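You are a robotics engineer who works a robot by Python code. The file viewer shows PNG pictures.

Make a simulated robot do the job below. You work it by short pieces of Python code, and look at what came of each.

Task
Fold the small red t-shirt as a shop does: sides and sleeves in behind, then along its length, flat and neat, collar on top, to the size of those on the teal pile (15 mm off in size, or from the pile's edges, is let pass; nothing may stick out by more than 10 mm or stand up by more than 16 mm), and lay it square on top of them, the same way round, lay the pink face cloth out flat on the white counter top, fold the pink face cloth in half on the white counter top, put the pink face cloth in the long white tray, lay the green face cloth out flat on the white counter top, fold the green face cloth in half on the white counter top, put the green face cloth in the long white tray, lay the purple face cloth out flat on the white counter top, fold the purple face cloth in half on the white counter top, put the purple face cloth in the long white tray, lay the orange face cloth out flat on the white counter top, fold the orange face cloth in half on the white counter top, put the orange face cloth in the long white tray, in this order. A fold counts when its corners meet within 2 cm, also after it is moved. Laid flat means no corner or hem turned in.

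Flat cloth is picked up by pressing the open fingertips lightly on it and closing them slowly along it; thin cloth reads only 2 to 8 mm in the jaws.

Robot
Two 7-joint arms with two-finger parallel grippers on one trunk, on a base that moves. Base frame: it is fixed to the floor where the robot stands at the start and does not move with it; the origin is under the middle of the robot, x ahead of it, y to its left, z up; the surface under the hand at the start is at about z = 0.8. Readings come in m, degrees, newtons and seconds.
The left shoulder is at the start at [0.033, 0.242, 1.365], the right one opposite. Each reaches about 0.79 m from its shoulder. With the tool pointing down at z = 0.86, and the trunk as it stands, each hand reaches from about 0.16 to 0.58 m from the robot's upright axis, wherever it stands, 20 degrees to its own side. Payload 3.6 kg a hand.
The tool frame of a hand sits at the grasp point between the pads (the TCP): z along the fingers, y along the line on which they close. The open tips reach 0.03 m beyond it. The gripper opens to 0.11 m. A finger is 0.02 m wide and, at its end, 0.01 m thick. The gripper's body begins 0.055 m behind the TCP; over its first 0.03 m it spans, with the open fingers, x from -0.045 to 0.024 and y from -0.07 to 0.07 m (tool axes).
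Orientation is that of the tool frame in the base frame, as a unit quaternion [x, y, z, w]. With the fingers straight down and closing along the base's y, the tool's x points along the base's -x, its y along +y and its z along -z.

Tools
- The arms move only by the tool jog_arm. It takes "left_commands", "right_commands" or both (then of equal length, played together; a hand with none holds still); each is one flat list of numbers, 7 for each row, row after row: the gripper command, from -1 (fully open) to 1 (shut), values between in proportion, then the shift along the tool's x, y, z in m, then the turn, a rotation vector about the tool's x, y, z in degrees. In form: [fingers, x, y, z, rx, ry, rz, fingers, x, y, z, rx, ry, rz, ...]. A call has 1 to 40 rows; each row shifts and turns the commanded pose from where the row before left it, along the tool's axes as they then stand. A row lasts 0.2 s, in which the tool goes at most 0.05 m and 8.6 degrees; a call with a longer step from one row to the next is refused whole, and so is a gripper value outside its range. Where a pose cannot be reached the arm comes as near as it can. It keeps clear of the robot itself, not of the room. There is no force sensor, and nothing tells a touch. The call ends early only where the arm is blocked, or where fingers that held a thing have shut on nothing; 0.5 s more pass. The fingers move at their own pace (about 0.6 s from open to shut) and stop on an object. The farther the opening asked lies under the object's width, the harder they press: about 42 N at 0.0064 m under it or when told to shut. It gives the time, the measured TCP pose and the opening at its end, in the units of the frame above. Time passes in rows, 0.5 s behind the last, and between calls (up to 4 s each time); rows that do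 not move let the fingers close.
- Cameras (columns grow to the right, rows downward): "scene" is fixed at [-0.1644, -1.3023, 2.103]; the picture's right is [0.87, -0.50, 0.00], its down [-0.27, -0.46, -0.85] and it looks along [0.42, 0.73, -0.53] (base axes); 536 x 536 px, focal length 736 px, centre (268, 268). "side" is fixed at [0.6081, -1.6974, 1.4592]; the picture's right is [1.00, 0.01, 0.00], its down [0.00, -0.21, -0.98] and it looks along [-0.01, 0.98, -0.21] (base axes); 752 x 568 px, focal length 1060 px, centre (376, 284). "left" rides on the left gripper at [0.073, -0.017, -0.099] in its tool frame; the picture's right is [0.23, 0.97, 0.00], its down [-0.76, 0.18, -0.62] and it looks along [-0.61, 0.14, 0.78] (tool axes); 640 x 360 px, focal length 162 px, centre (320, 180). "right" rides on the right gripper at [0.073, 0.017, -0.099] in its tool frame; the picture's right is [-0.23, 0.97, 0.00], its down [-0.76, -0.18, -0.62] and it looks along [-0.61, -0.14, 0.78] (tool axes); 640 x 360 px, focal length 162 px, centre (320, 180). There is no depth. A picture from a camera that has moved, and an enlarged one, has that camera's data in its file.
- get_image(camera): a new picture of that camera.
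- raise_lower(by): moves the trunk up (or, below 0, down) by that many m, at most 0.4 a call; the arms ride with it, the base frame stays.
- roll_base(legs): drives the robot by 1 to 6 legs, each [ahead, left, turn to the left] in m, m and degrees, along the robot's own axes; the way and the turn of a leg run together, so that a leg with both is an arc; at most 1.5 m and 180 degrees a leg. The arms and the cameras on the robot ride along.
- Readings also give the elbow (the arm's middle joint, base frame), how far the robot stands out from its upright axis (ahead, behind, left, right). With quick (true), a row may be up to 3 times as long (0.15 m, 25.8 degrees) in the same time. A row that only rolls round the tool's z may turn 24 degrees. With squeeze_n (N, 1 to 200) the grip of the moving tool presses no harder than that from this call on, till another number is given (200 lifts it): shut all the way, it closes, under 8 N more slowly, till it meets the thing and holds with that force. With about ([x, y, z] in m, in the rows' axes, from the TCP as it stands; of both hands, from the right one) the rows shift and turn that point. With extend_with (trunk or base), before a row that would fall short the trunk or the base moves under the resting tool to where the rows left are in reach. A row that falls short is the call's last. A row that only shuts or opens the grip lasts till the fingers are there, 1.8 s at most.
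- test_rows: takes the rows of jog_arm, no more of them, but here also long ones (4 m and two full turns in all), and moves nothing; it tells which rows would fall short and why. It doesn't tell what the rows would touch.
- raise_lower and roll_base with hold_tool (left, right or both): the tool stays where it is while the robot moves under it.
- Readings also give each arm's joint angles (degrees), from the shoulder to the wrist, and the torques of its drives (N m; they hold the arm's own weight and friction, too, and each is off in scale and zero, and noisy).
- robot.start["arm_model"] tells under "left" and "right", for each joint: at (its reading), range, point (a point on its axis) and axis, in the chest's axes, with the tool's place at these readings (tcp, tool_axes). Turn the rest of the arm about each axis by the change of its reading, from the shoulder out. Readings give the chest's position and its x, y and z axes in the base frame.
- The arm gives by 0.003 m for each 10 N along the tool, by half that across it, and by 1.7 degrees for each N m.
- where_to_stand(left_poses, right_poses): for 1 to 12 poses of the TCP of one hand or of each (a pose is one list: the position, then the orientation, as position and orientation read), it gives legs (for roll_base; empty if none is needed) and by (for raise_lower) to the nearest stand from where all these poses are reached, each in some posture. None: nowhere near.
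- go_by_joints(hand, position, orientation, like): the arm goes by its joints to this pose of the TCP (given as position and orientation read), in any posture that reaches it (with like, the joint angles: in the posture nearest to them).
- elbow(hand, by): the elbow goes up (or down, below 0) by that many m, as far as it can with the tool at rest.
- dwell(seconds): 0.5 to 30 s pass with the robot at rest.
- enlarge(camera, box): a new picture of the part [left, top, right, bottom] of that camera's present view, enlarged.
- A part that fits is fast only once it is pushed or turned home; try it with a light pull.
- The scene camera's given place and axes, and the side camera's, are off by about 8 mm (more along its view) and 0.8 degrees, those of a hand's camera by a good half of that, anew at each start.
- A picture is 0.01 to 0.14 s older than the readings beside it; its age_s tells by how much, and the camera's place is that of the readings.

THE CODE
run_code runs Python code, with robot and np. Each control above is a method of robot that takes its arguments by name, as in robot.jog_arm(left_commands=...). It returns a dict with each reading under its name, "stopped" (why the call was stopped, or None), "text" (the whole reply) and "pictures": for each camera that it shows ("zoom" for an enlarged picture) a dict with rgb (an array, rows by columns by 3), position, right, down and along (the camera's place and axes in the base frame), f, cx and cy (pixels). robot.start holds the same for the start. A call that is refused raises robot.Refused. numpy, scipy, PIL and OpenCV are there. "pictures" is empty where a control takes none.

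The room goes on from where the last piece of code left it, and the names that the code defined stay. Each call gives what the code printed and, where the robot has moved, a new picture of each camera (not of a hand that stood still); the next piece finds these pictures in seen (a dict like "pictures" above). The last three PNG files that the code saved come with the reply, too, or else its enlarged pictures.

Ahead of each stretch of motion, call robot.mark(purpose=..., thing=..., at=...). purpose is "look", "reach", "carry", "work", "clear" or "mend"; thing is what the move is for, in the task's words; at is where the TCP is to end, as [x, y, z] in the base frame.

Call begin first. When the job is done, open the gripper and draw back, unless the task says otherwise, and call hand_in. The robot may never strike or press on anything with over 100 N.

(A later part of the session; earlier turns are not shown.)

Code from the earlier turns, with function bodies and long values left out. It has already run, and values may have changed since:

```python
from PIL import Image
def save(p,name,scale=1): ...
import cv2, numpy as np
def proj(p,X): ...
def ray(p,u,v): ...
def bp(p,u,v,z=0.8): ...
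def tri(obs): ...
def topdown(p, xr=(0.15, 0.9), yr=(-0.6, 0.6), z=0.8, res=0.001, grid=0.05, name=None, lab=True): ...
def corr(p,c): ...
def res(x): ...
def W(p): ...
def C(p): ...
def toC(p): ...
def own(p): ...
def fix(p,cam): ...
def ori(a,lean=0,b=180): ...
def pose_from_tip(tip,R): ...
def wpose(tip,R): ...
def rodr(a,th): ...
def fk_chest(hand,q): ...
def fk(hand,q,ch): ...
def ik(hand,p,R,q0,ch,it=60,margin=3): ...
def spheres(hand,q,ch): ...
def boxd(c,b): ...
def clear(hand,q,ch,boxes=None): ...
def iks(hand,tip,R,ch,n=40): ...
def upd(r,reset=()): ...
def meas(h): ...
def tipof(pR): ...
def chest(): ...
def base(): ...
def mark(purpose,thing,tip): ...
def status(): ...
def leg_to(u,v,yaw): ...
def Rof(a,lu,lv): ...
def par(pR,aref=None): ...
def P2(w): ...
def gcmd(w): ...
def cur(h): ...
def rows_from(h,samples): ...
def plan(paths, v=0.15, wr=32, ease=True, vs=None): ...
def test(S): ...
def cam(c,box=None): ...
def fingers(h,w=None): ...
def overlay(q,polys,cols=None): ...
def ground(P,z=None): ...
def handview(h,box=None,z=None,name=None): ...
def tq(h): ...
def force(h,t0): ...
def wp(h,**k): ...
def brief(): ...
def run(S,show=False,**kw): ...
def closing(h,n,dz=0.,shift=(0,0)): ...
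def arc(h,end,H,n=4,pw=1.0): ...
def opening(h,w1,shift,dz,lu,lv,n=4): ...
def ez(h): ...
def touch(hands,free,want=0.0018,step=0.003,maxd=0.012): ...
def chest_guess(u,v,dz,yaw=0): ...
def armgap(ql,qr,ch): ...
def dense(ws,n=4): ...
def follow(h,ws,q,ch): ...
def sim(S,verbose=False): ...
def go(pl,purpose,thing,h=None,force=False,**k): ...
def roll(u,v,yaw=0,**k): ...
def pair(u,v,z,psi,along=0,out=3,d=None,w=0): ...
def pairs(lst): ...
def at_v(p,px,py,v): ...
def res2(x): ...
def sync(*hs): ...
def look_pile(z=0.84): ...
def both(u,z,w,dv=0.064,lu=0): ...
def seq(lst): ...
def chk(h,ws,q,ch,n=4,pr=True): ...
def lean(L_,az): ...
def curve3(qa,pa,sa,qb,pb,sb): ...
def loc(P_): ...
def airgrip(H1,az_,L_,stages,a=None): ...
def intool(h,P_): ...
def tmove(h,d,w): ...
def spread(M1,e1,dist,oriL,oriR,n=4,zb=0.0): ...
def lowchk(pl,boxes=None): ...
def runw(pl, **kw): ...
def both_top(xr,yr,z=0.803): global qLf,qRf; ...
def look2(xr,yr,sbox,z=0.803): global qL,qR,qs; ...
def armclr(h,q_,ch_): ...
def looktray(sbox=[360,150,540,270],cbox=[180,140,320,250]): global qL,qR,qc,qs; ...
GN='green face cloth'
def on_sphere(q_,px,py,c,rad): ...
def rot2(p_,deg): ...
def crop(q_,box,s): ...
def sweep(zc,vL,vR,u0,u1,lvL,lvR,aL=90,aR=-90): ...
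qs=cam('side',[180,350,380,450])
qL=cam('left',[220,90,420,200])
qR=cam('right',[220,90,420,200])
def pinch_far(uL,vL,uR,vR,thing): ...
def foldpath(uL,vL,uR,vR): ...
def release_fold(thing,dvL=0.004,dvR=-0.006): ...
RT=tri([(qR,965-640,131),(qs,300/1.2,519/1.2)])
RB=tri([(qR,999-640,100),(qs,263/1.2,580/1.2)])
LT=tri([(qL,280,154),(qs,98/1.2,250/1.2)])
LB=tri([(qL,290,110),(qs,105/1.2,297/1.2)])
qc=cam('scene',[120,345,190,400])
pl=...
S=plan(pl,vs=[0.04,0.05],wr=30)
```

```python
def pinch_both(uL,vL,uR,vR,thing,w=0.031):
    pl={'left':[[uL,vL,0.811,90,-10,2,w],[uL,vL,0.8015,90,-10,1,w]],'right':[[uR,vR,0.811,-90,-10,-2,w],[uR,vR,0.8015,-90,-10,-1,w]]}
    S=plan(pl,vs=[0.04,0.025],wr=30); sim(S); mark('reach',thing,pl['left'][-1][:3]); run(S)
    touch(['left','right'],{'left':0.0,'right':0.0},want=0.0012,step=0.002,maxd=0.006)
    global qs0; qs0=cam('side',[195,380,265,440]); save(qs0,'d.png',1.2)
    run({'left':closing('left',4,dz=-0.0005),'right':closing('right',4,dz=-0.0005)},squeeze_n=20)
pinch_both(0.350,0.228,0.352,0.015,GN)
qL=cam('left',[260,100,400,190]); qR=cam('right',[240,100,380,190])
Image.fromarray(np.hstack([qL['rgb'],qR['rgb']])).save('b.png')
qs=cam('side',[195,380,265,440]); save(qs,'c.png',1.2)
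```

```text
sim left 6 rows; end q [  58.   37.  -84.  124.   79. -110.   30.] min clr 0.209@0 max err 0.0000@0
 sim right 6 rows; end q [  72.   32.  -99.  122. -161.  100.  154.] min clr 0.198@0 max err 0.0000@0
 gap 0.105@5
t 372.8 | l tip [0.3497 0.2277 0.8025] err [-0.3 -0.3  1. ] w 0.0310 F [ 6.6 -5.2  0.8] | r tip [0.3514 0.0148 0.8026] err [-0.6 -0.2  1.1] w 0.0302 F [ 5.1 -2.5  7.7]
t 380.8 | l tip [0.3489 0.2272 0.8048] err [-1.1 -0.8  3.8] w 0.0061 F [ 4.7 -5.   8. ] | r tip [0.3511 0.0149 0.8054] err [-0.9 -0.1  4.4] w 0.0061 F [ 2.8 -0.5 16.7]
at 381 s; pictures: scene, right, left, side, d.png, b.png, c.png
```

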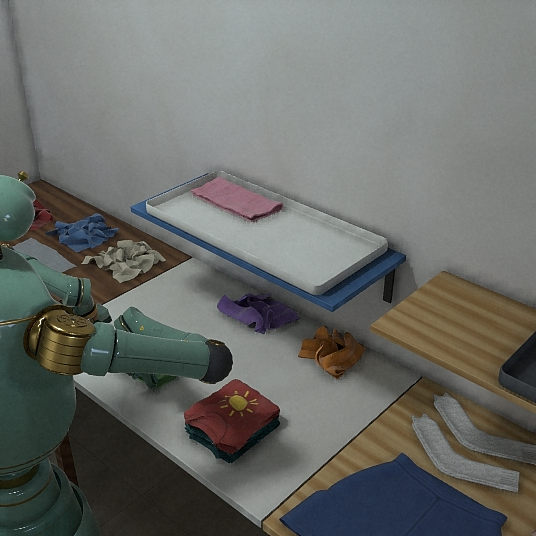

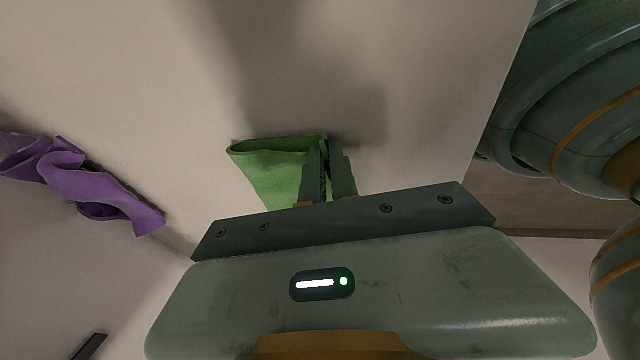

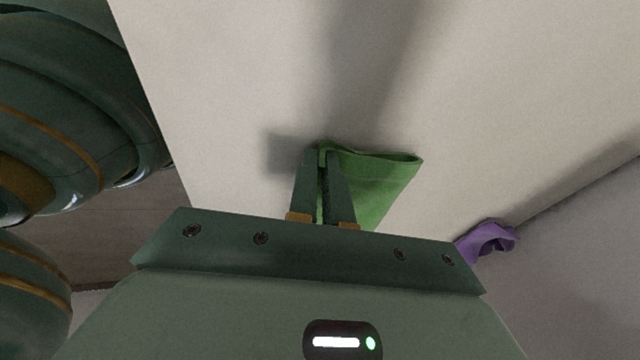

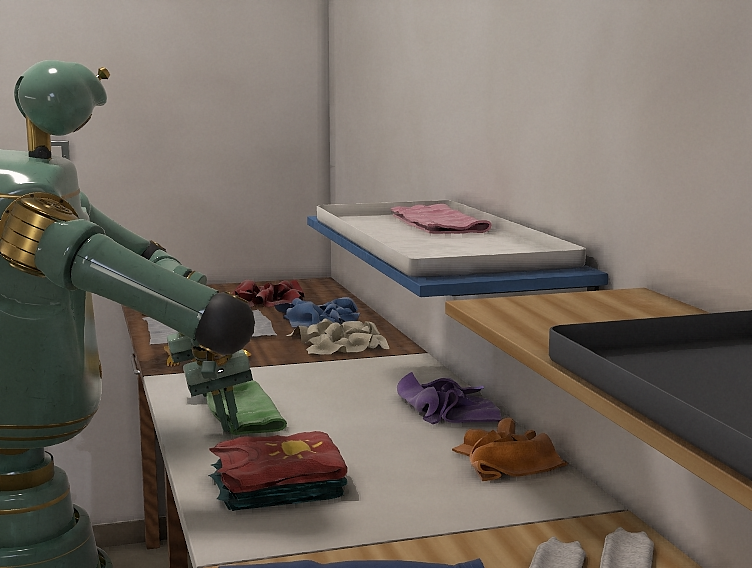

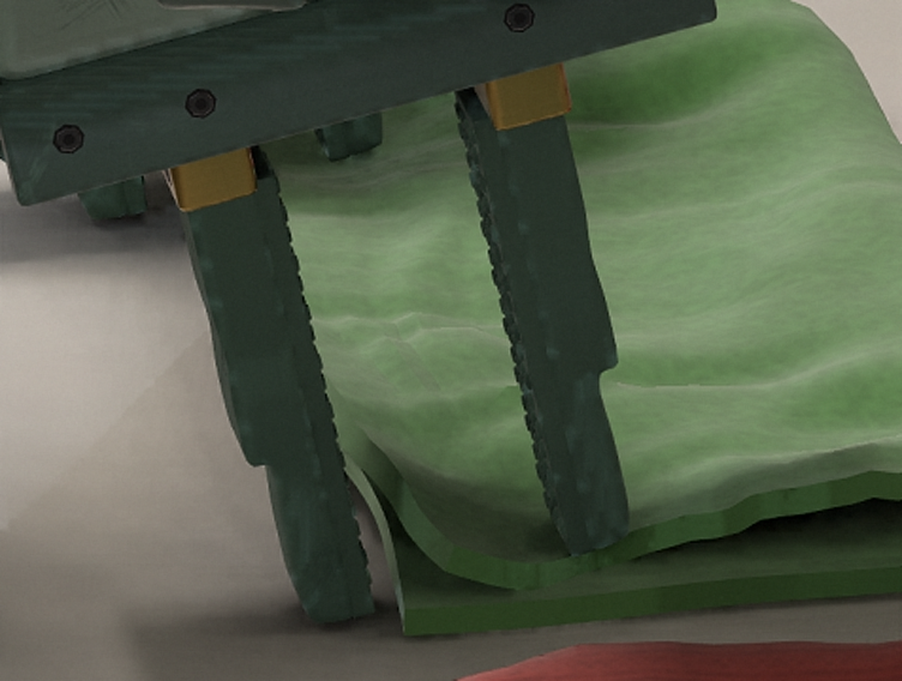

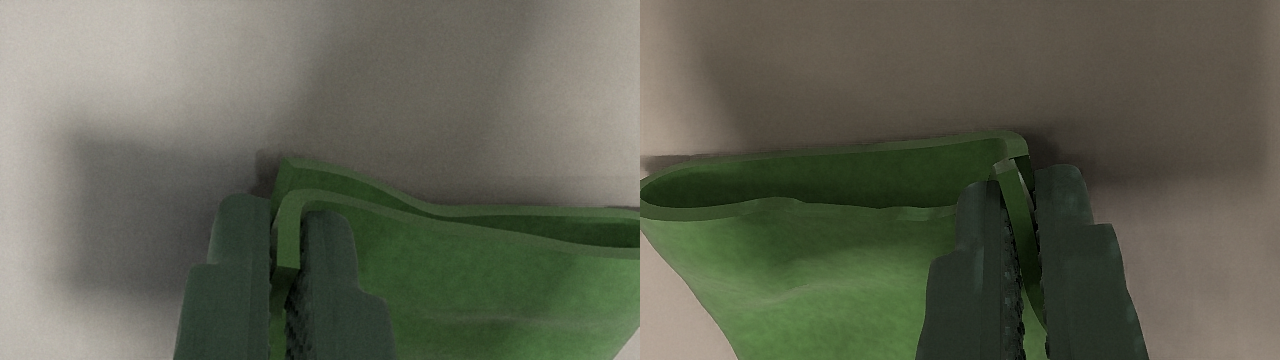

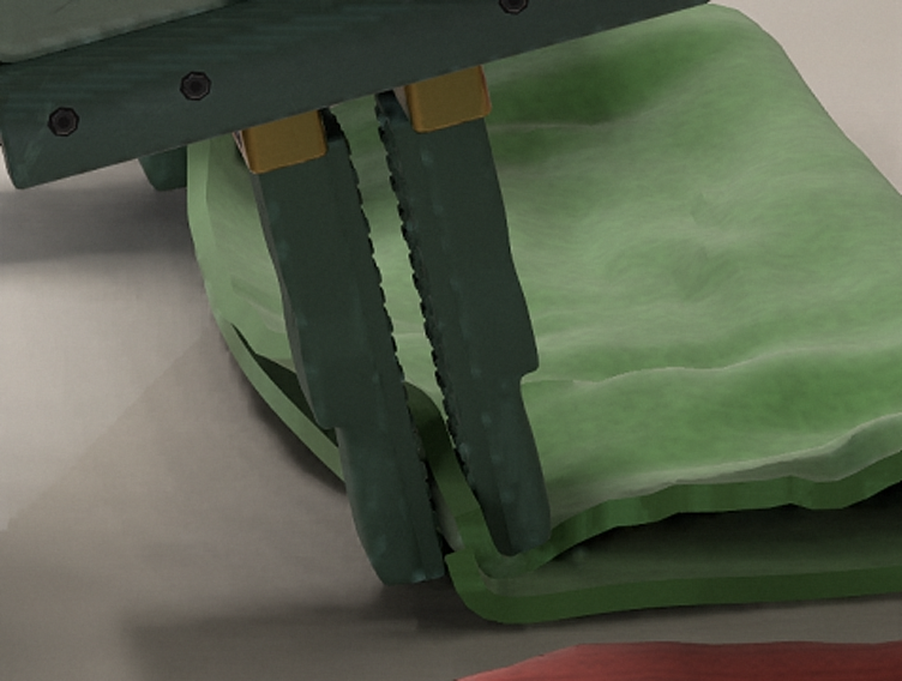

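```python
pl={h:[wp(h,d=[0.003,0,0.022],lu=-8),wp(h,d=[0.022,0,0.06],lu=-5),wp(h,u=0.41,z=0.92,lu=-5),wp(h,u=0.44,z=1.0,lu=-7)] for h in ['left','right']}
S=plan(pl,vs=[0.06,0.09,0.12,0.14]); sim(S); mark('carry',GN,[0.617,0.226,1.155]); r=run(S)
qL=cam('left',[260,100,400,190]); qR=cam('right',[240,100,380,190])
Image.fromarray(np.hstack([qL['rgb'],qR['rgb']])).save('b.png')
qs=cam('side',[210,270,340,400]); save(qs,'c.png',1.2)
```

```text
sim left 12 rows; end q [  90.   34.  -76.  113.  124. -123.   30.] min clr 0.067@11 max err 0.0000@0
 sim right 12 rows; end q [  98.   31.  -85.  111. -132.  113.  133.] min clr 0.067@11 max err 0.0000@0
 gap 0.105@1
t 383.6 | l tip [0.4391 0.2276 0.9996] err [-0.9 -0.4 -0.4] w 0.0043 F [-3.7 -0.7 -2.5] | r tip [0.4387 0.015  1.0009] err [-1.3  0.   0.9] w 0.0043 F [-4.8 -0.4  3.8]
at 384 s; pictures: scene, right, left, side, b.png, c.png
```

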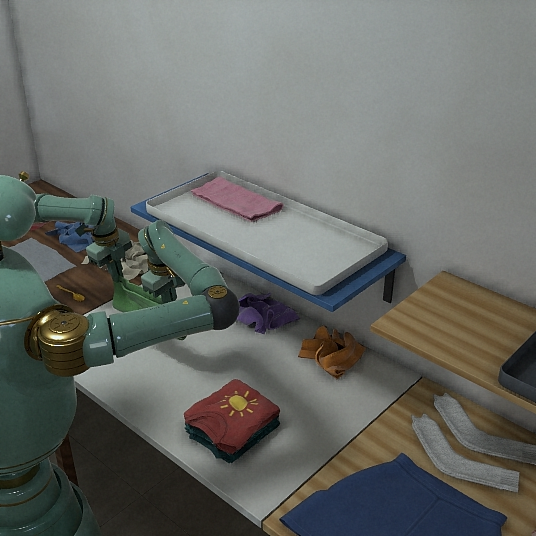

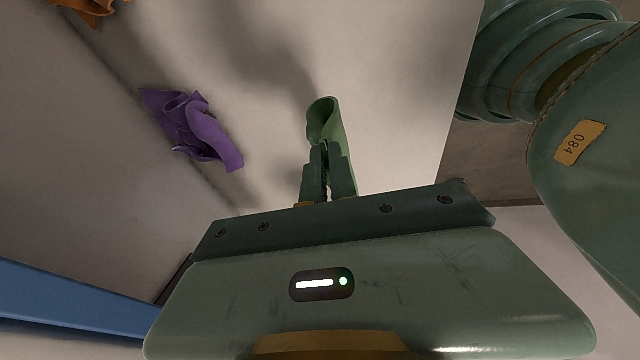

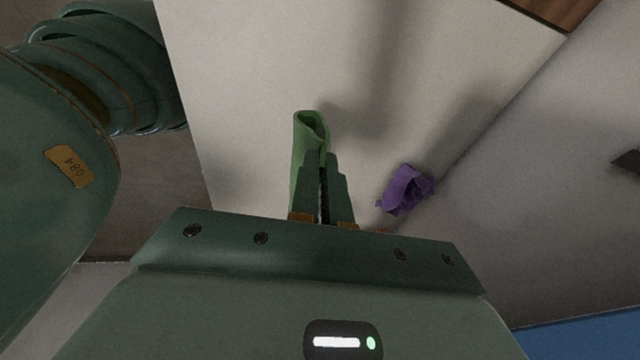

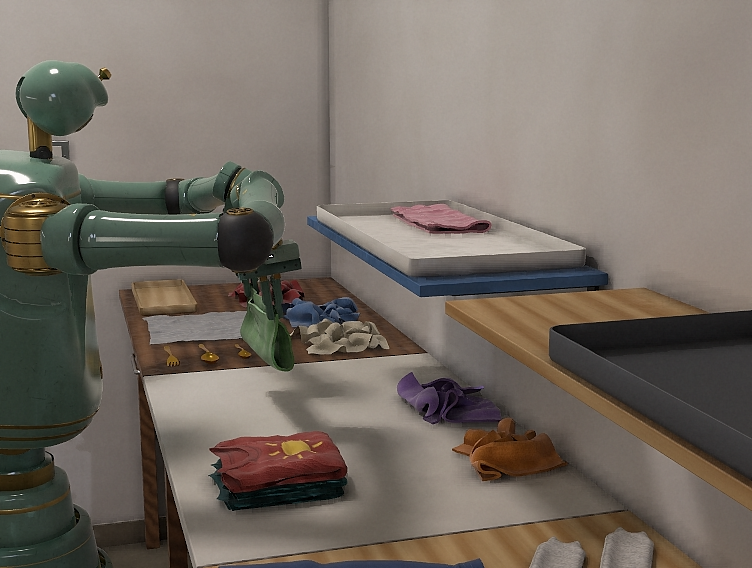

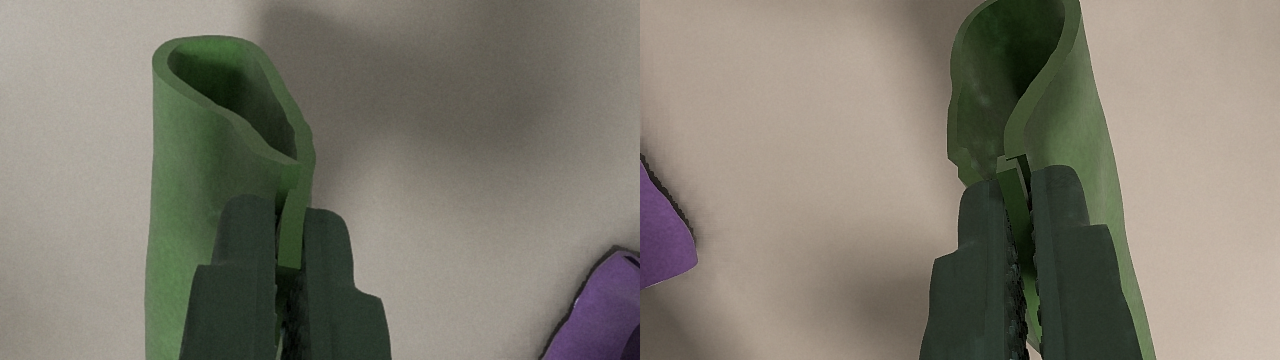

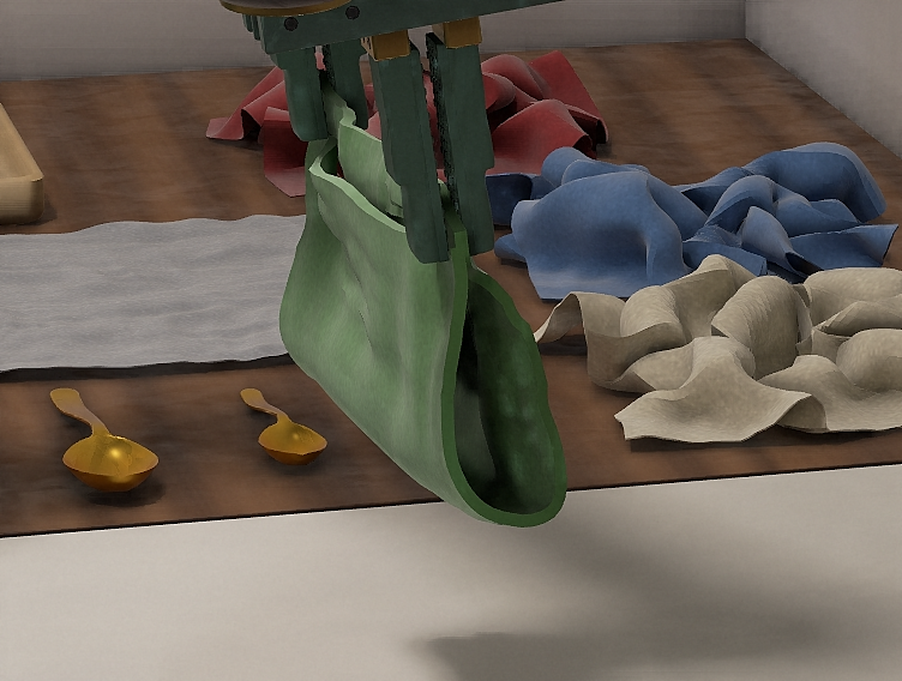

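```python
def traypath(vL,dv,uc,uf,hang=0.098,lmax=-40):
    zc=1.141+hang
    prof=[(0.465,1.10,-11),(0.485,1.205,-19),(0.535,1.285,-28),(0.615,1.297,-35),(uc-0.012,zc+0.028,lmax),(uc,zc-0.006,lmax),(uc-0.018,zc-0.035,lmax+3),(uc-0.045,1.176,lmax+7),(uf,1.155,-28)]
    return {'left':[[u_,vL,z_,90,l_,3,0] for u_,z_,l_ in prof],'right':[[u_,vL-dv,z_,-90,l_,-2,0] for u_,z_,l_ in prof]}
pl=traypath(0.225,0.212,0.692,0.618)
S=plan(pl,vs=[0.16,0.17,0.17,0.16,0.13,0.08,0.07,0.07,0.06],wr=30); sim(S); test(S)
```

```text
sim left 27 rows; end q [  97.   19.  -57.   79.  105. -128.    5.] min clr 0.048@23 max err 0.0000@0
 sim right 27 rows; end q [ 113.   21.  -83.   78. -135.  106.  113.] min clr 0.048@23 max err 0.0000@0
 gap 0.107@0
 test: every row is in reach
at 385 s; pictures: scene, side
```

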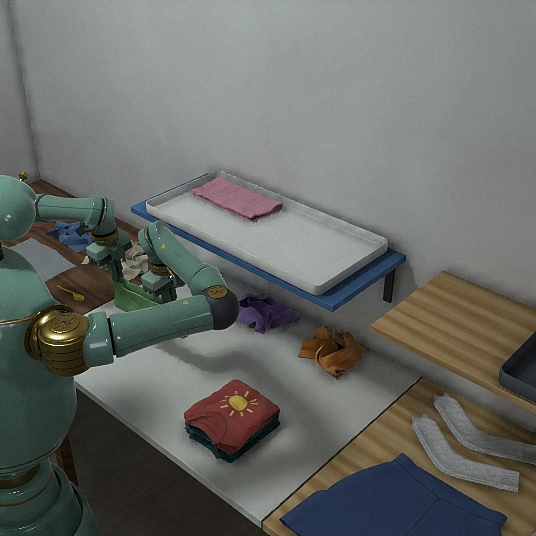

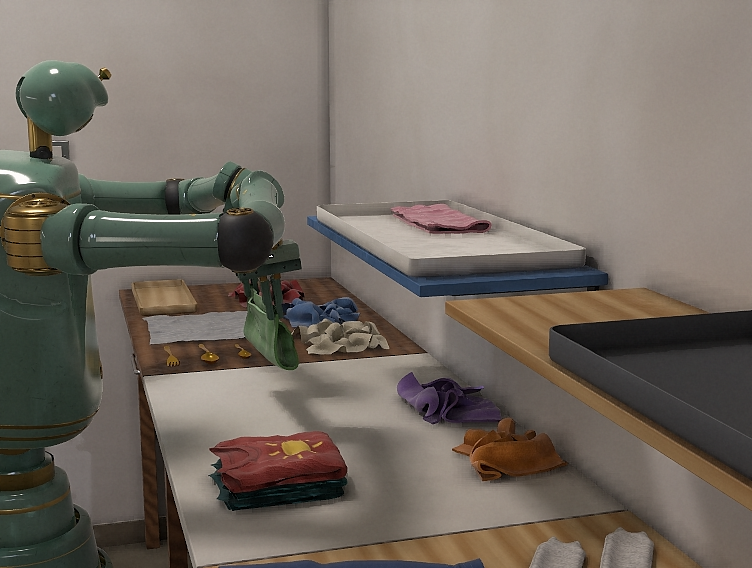

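```python
pl=traypath(0.225,0.212,0.682,0.611)
p1={h:pl[h][:5] for h in pl}
S=plan(p1,vs=[0.16,0.17,0.17,0.16,0.12],wr=30); r=run(S)
qs=cam('side',[320,130,520,280]); save(qs,'c.png',1.4)
```

```text
t 389.2 | l tip [0.6685 0.2251 1.2678] err [-1.5  0.1  0.8] w 0.0040 F [-5.7 -0.  -8.2] | r tip [0.6683 0.0131 1.2673] err [-1.7  0.1  0.3] w 0.0043 F [-8.6  0.2 -1.9]
at 389 s; pictures: scene, right, left, side, c.png
```

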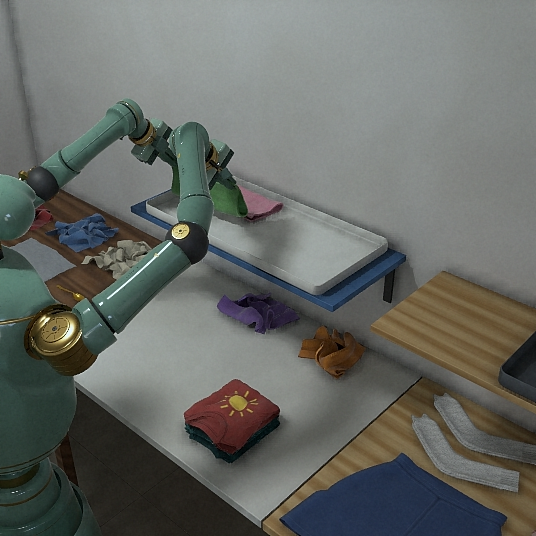

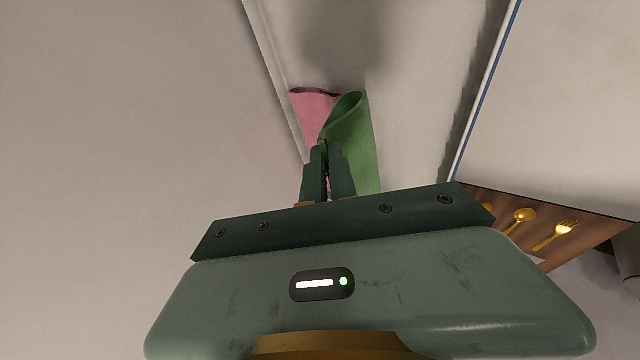

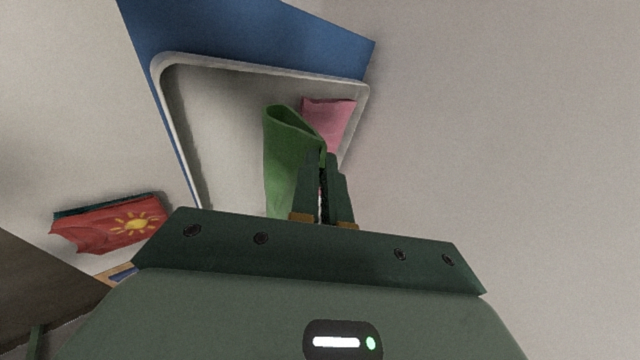

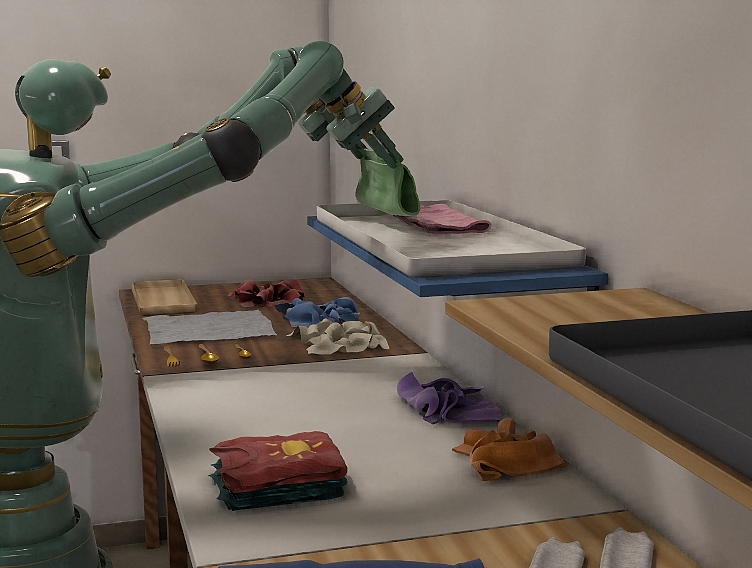

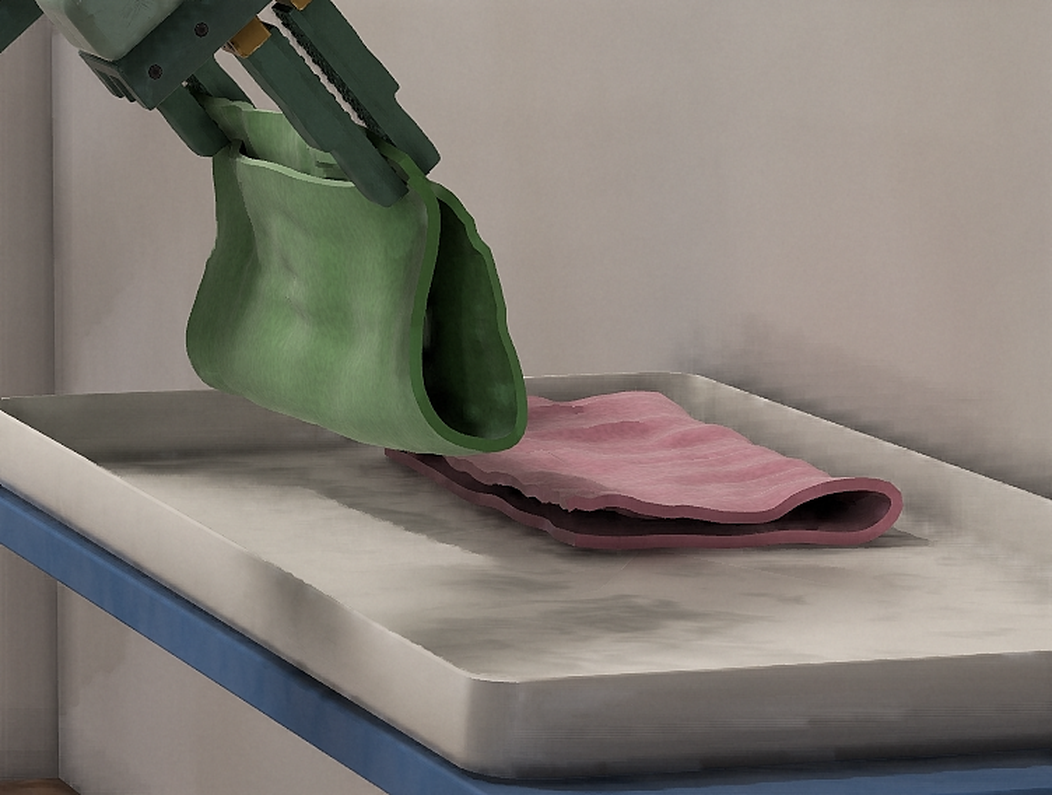

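```python
prof=[(0.671,1.236,-40),(0.657,1.205,-37),(0.635,1.176,-33),(0.611,1.156,-28)]
pl={'left':[[u_+0.003,0.225,z_,90,l_,3,0] for u_,z_,l_ in prof],'right':[[u_,0.013,z_,-90,l_,-2,0] for u_,z_,l_ in prof]}
S=plan(pl,v=0.07,wr=25); sim(S); r=run(S)
looktray([320,160,500,280],[150,150,310,260])
```

```text
sim left 11 rows; end q [  98.   20.  -59.   81.  107. -127.    6.] min clr 0.051@8 max err 0.0000@0
 sim right 11 rows; end q [ 113.   22.  -84.   80. -134.  106.  114.] min clr 0.053@8 max err 0.0000@0
 gap 0.114@0
t 391.8 | l tip [0.613  0.2248 1.1566] err [-1.  -0.2  0.6] w 0.0040 F [-8.7  1.6 -5.8] | r tip [0.6099 0.0127 1.1567] err [-1.1 -0.3  0.7] w 0.0043 F [-8.3 -1.3 -0.3]
at 392 s; pictures: scene, right, left, side, c.png, b.png, a.png
```

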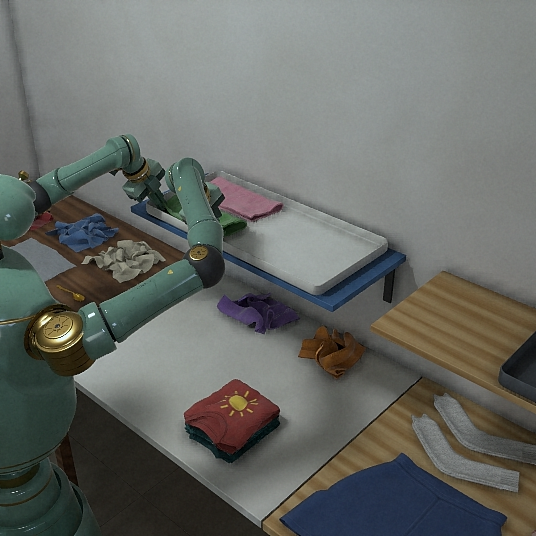

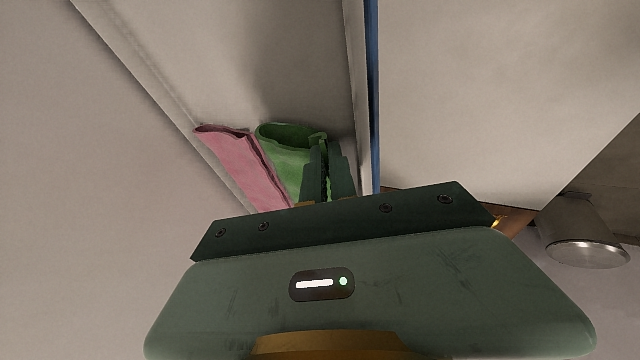

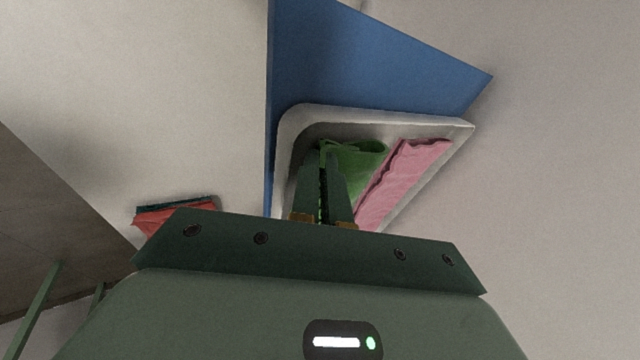

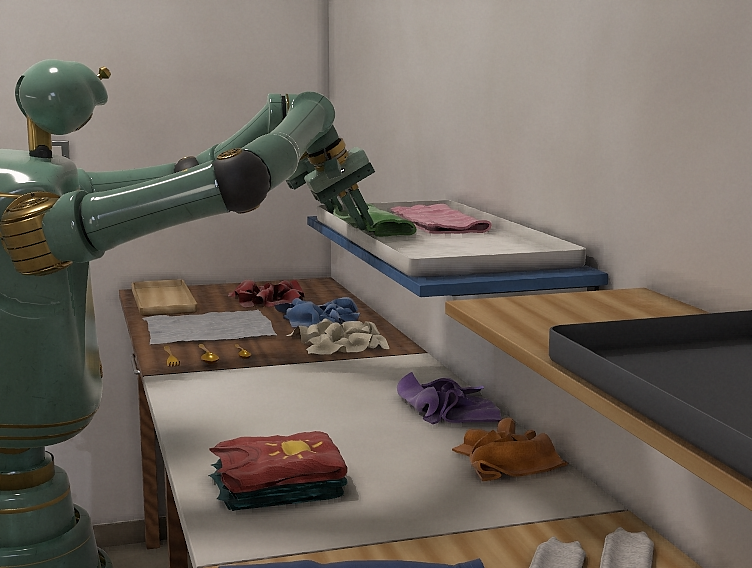

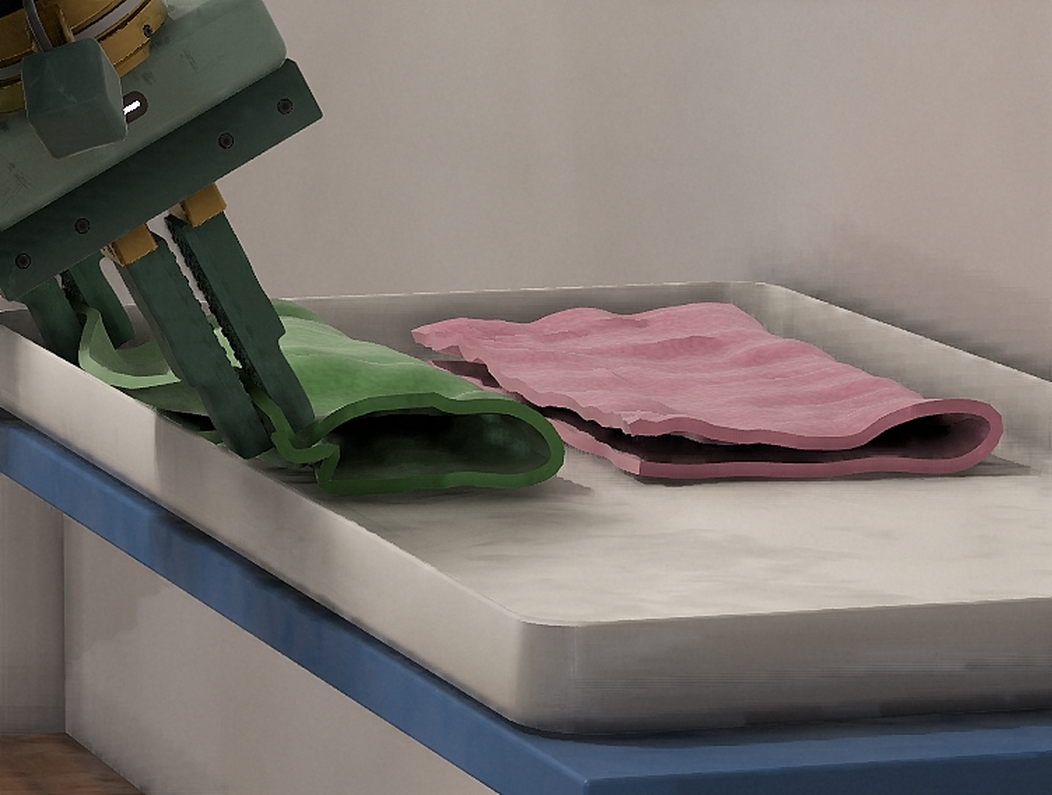

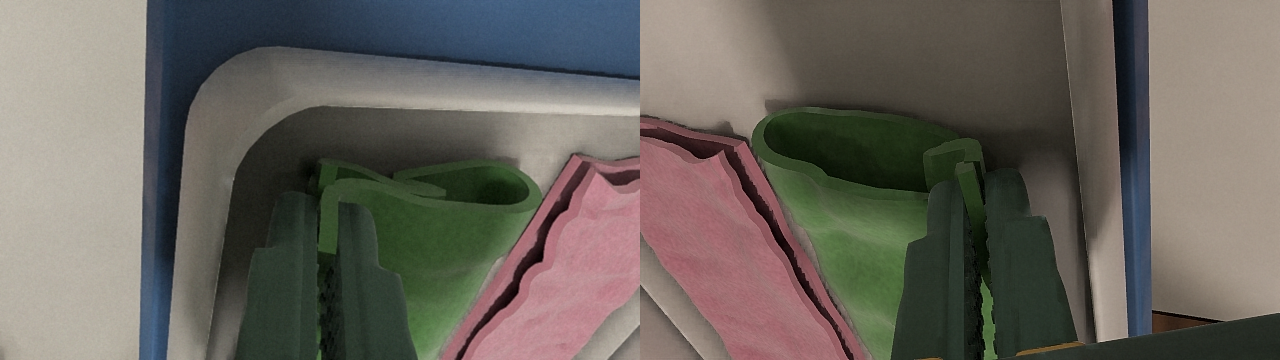

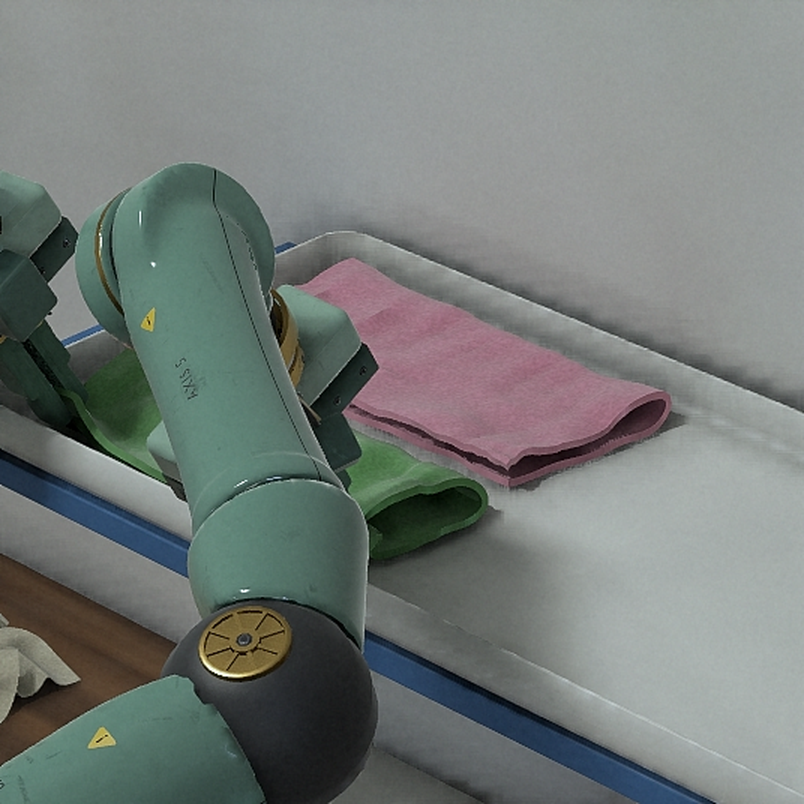

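```python
prof=[(0.630,1.190,-32),(0.660,1.238,-37),(0.690,1.252,-40),(0.694,1.236,-40),(0.673,1.213,-38),(0.645,1.186,-34),(0.624,1.168,-31),(0.611,1.158,-29)]
pl={'left':[[u_+0.005,0.225,z_,90,l_,3,0] for u_,z_,l_ in prof],'right':[[u_,0.013,z_,-90,l_,-2,0] for u_,z_,l_ in prof]}
S=plan(pl,vs=[0.08,0.09,0.06,0.04,0.06,0.06,0.06,0.05],wr=25); sim(S); mark('mend',GN,pl['left'][-1][:3]); r=run(S)
looktray([320,160,500,280],[150,150,310,260])
```

```text
sim left 22 rows; end q [  97.   20.  -59.   81.  105. -126.    5.] min clr 0.052@19 max err 0.0000@0
 sim right 22 rows; end q [ 113.   22.  -84.   81. -135.  105.  115.] min clr 0.055@18 max err 0.0000@0
 gap 0.114@10
t 396.7 | l tip [0.615  0.2256 1.1581] err [-1.   0.6  0.1] w 0.0029 F [-8.5  1.7 -6.9] | r tip [0.6096 0.0135 1.1588] err [-1.4  0.5  0.8] w 0.0043 F [-8.9 -1.7 -1. ]
at 397 s; pictures: scene, side, c.png, b.png, a.png
```

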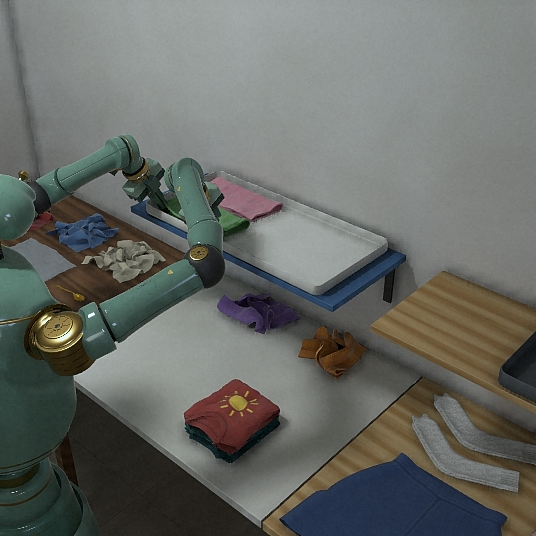

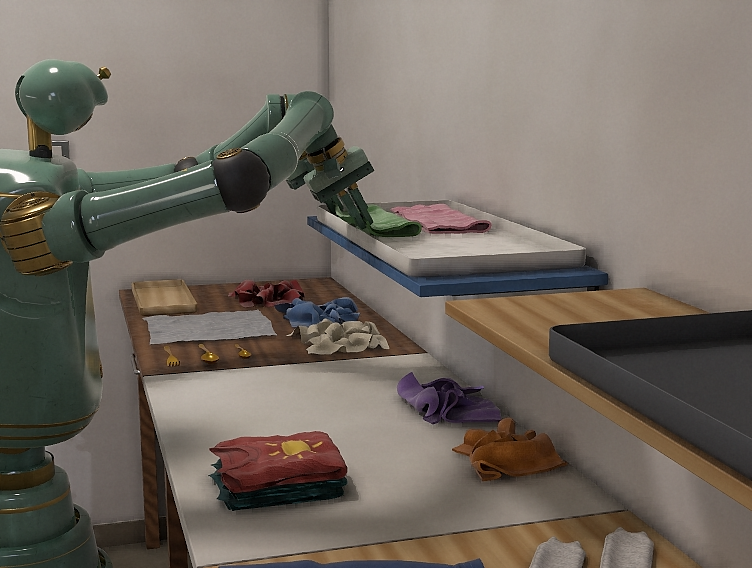

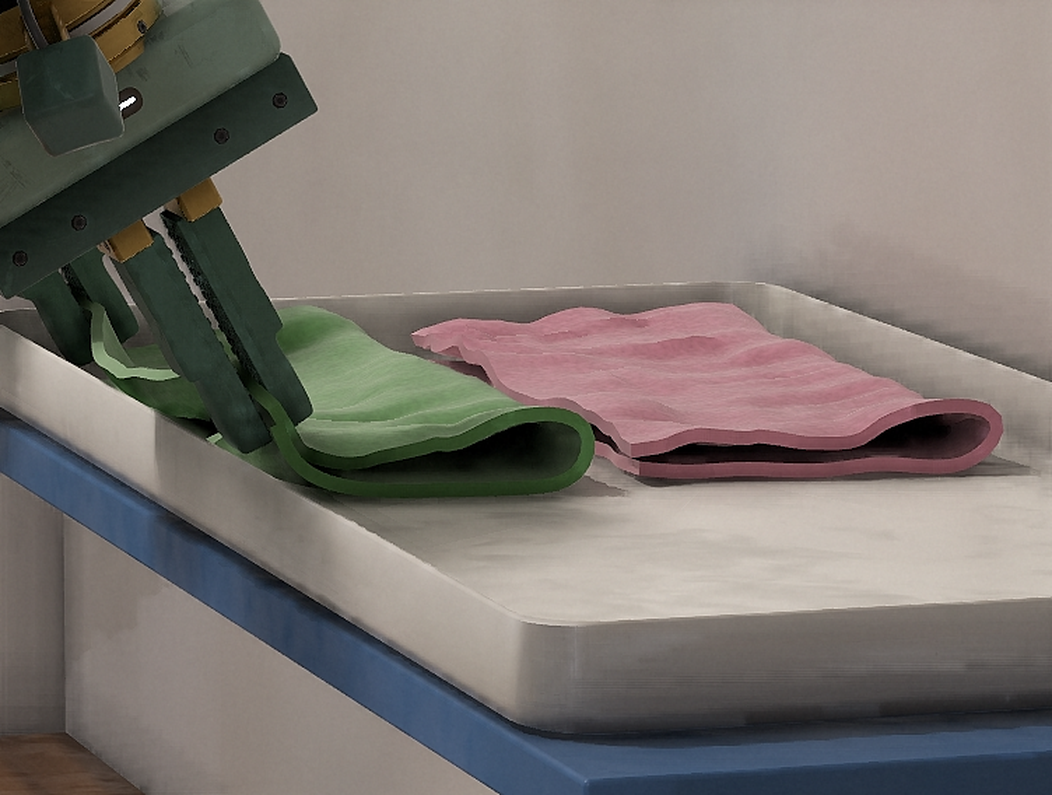

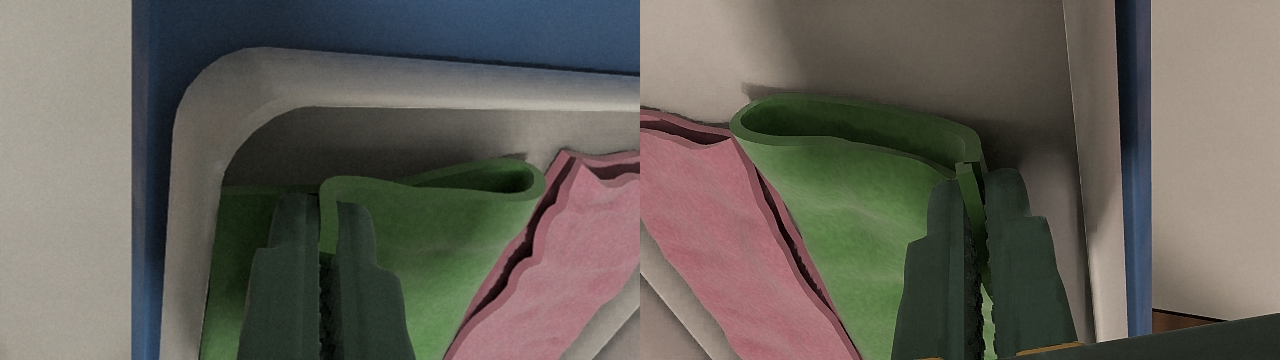

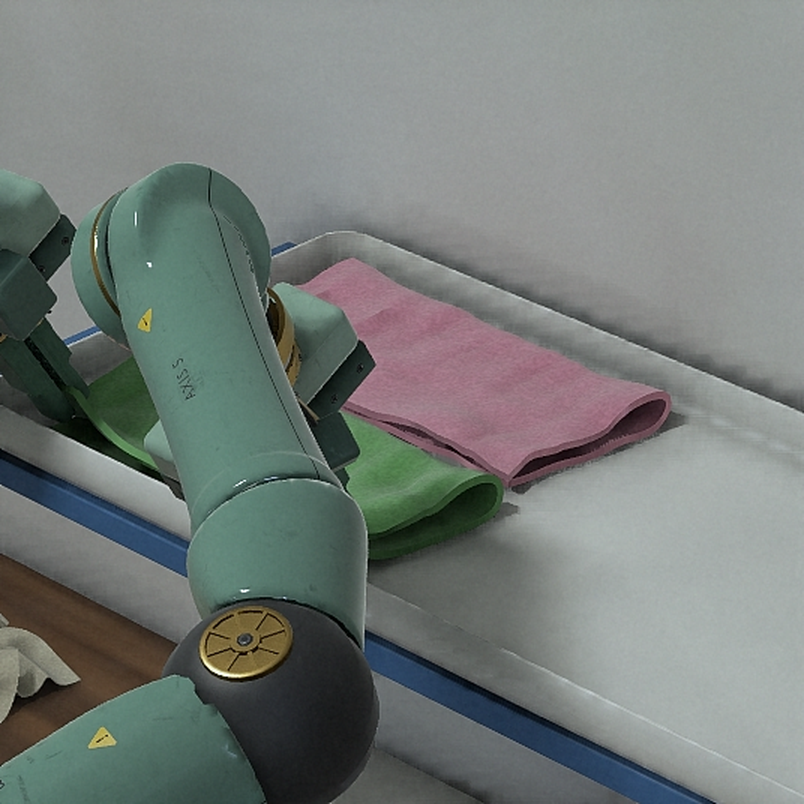

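```python
print('LB',bp(qL,222,186,1.145),'left fold',bp(qL,543,180,1.153),'hem bend',at_v(qL,325,180,0.24),'top corner',at_v(qL,327,255,0.235))
print('right fold',at_v(qs,594/1.4,440/1.4,-0.005),'RT',at_v(qs,255/1.4,390/1.4,0.003),'RB',at_v(qs,277/1.4,430/1.4,-0.003))
im_=both_top((0.55,0.76),(-0.04,0.28),1.145); im_.save('a.png')
qL2=cam('left',[265,120,365,190]); save(qL2,'b.png',1.6)
```

```text
LB [0.5924 0.2324 1.145 ] left fold [0.717  0.2309 1.153 ] hem bend [0.6157 0.24   1.1569] top corner [0.6047 0.235  1.1803]
right fold [ 0.7072 -0.005   1.1567] RT [0.6004 0.003  1.1757] RB [ 0.6056 -0.003   1.1641]
at 397 s; pictures: _r.png, a.png, b.png
```

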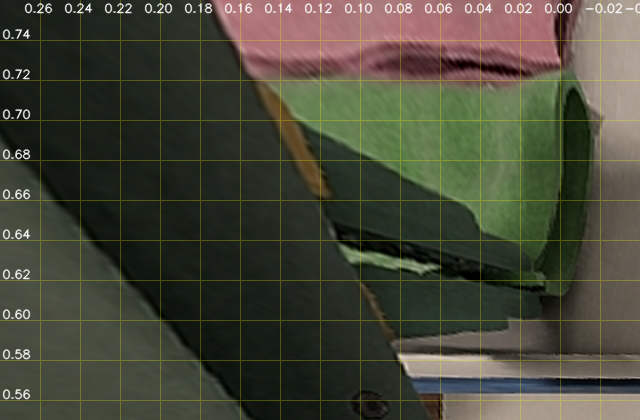

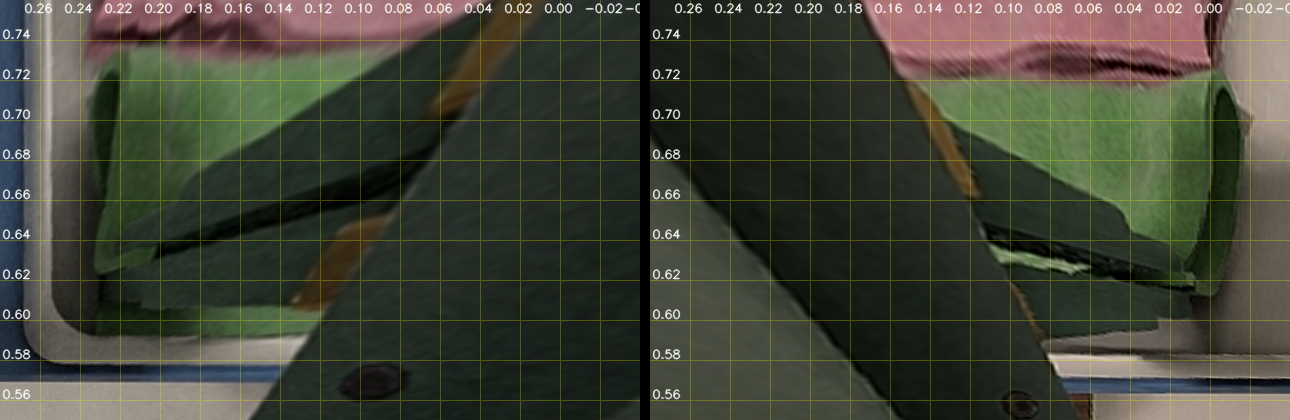

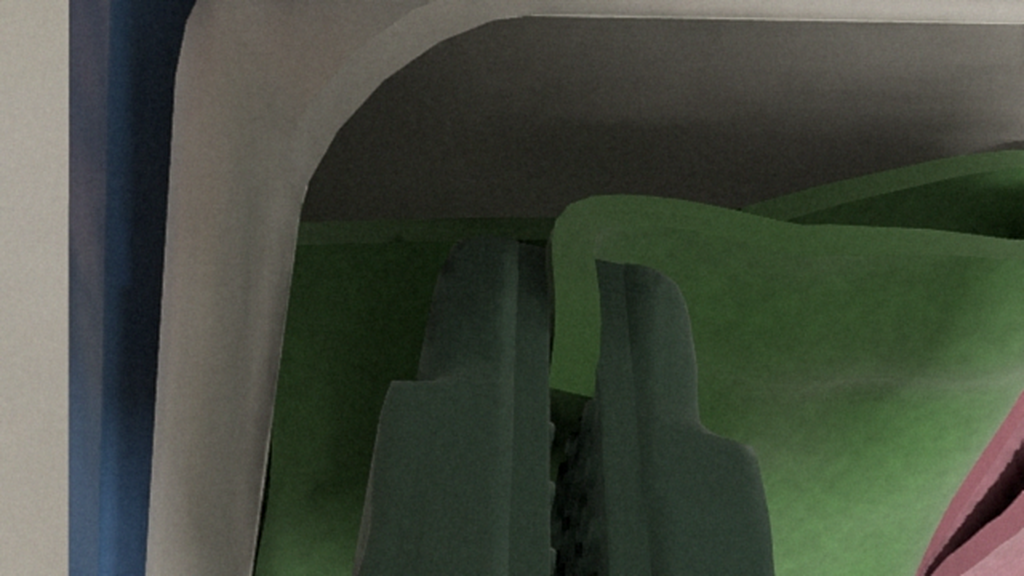

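```python
import inspect
print(cur('left') if callable(cur) else cur)
```

```text
[  0.616   0.225   1.158  90.    -29.      3.      0.   ]
at 397 s; pictures: none, as the robot has not moved
```

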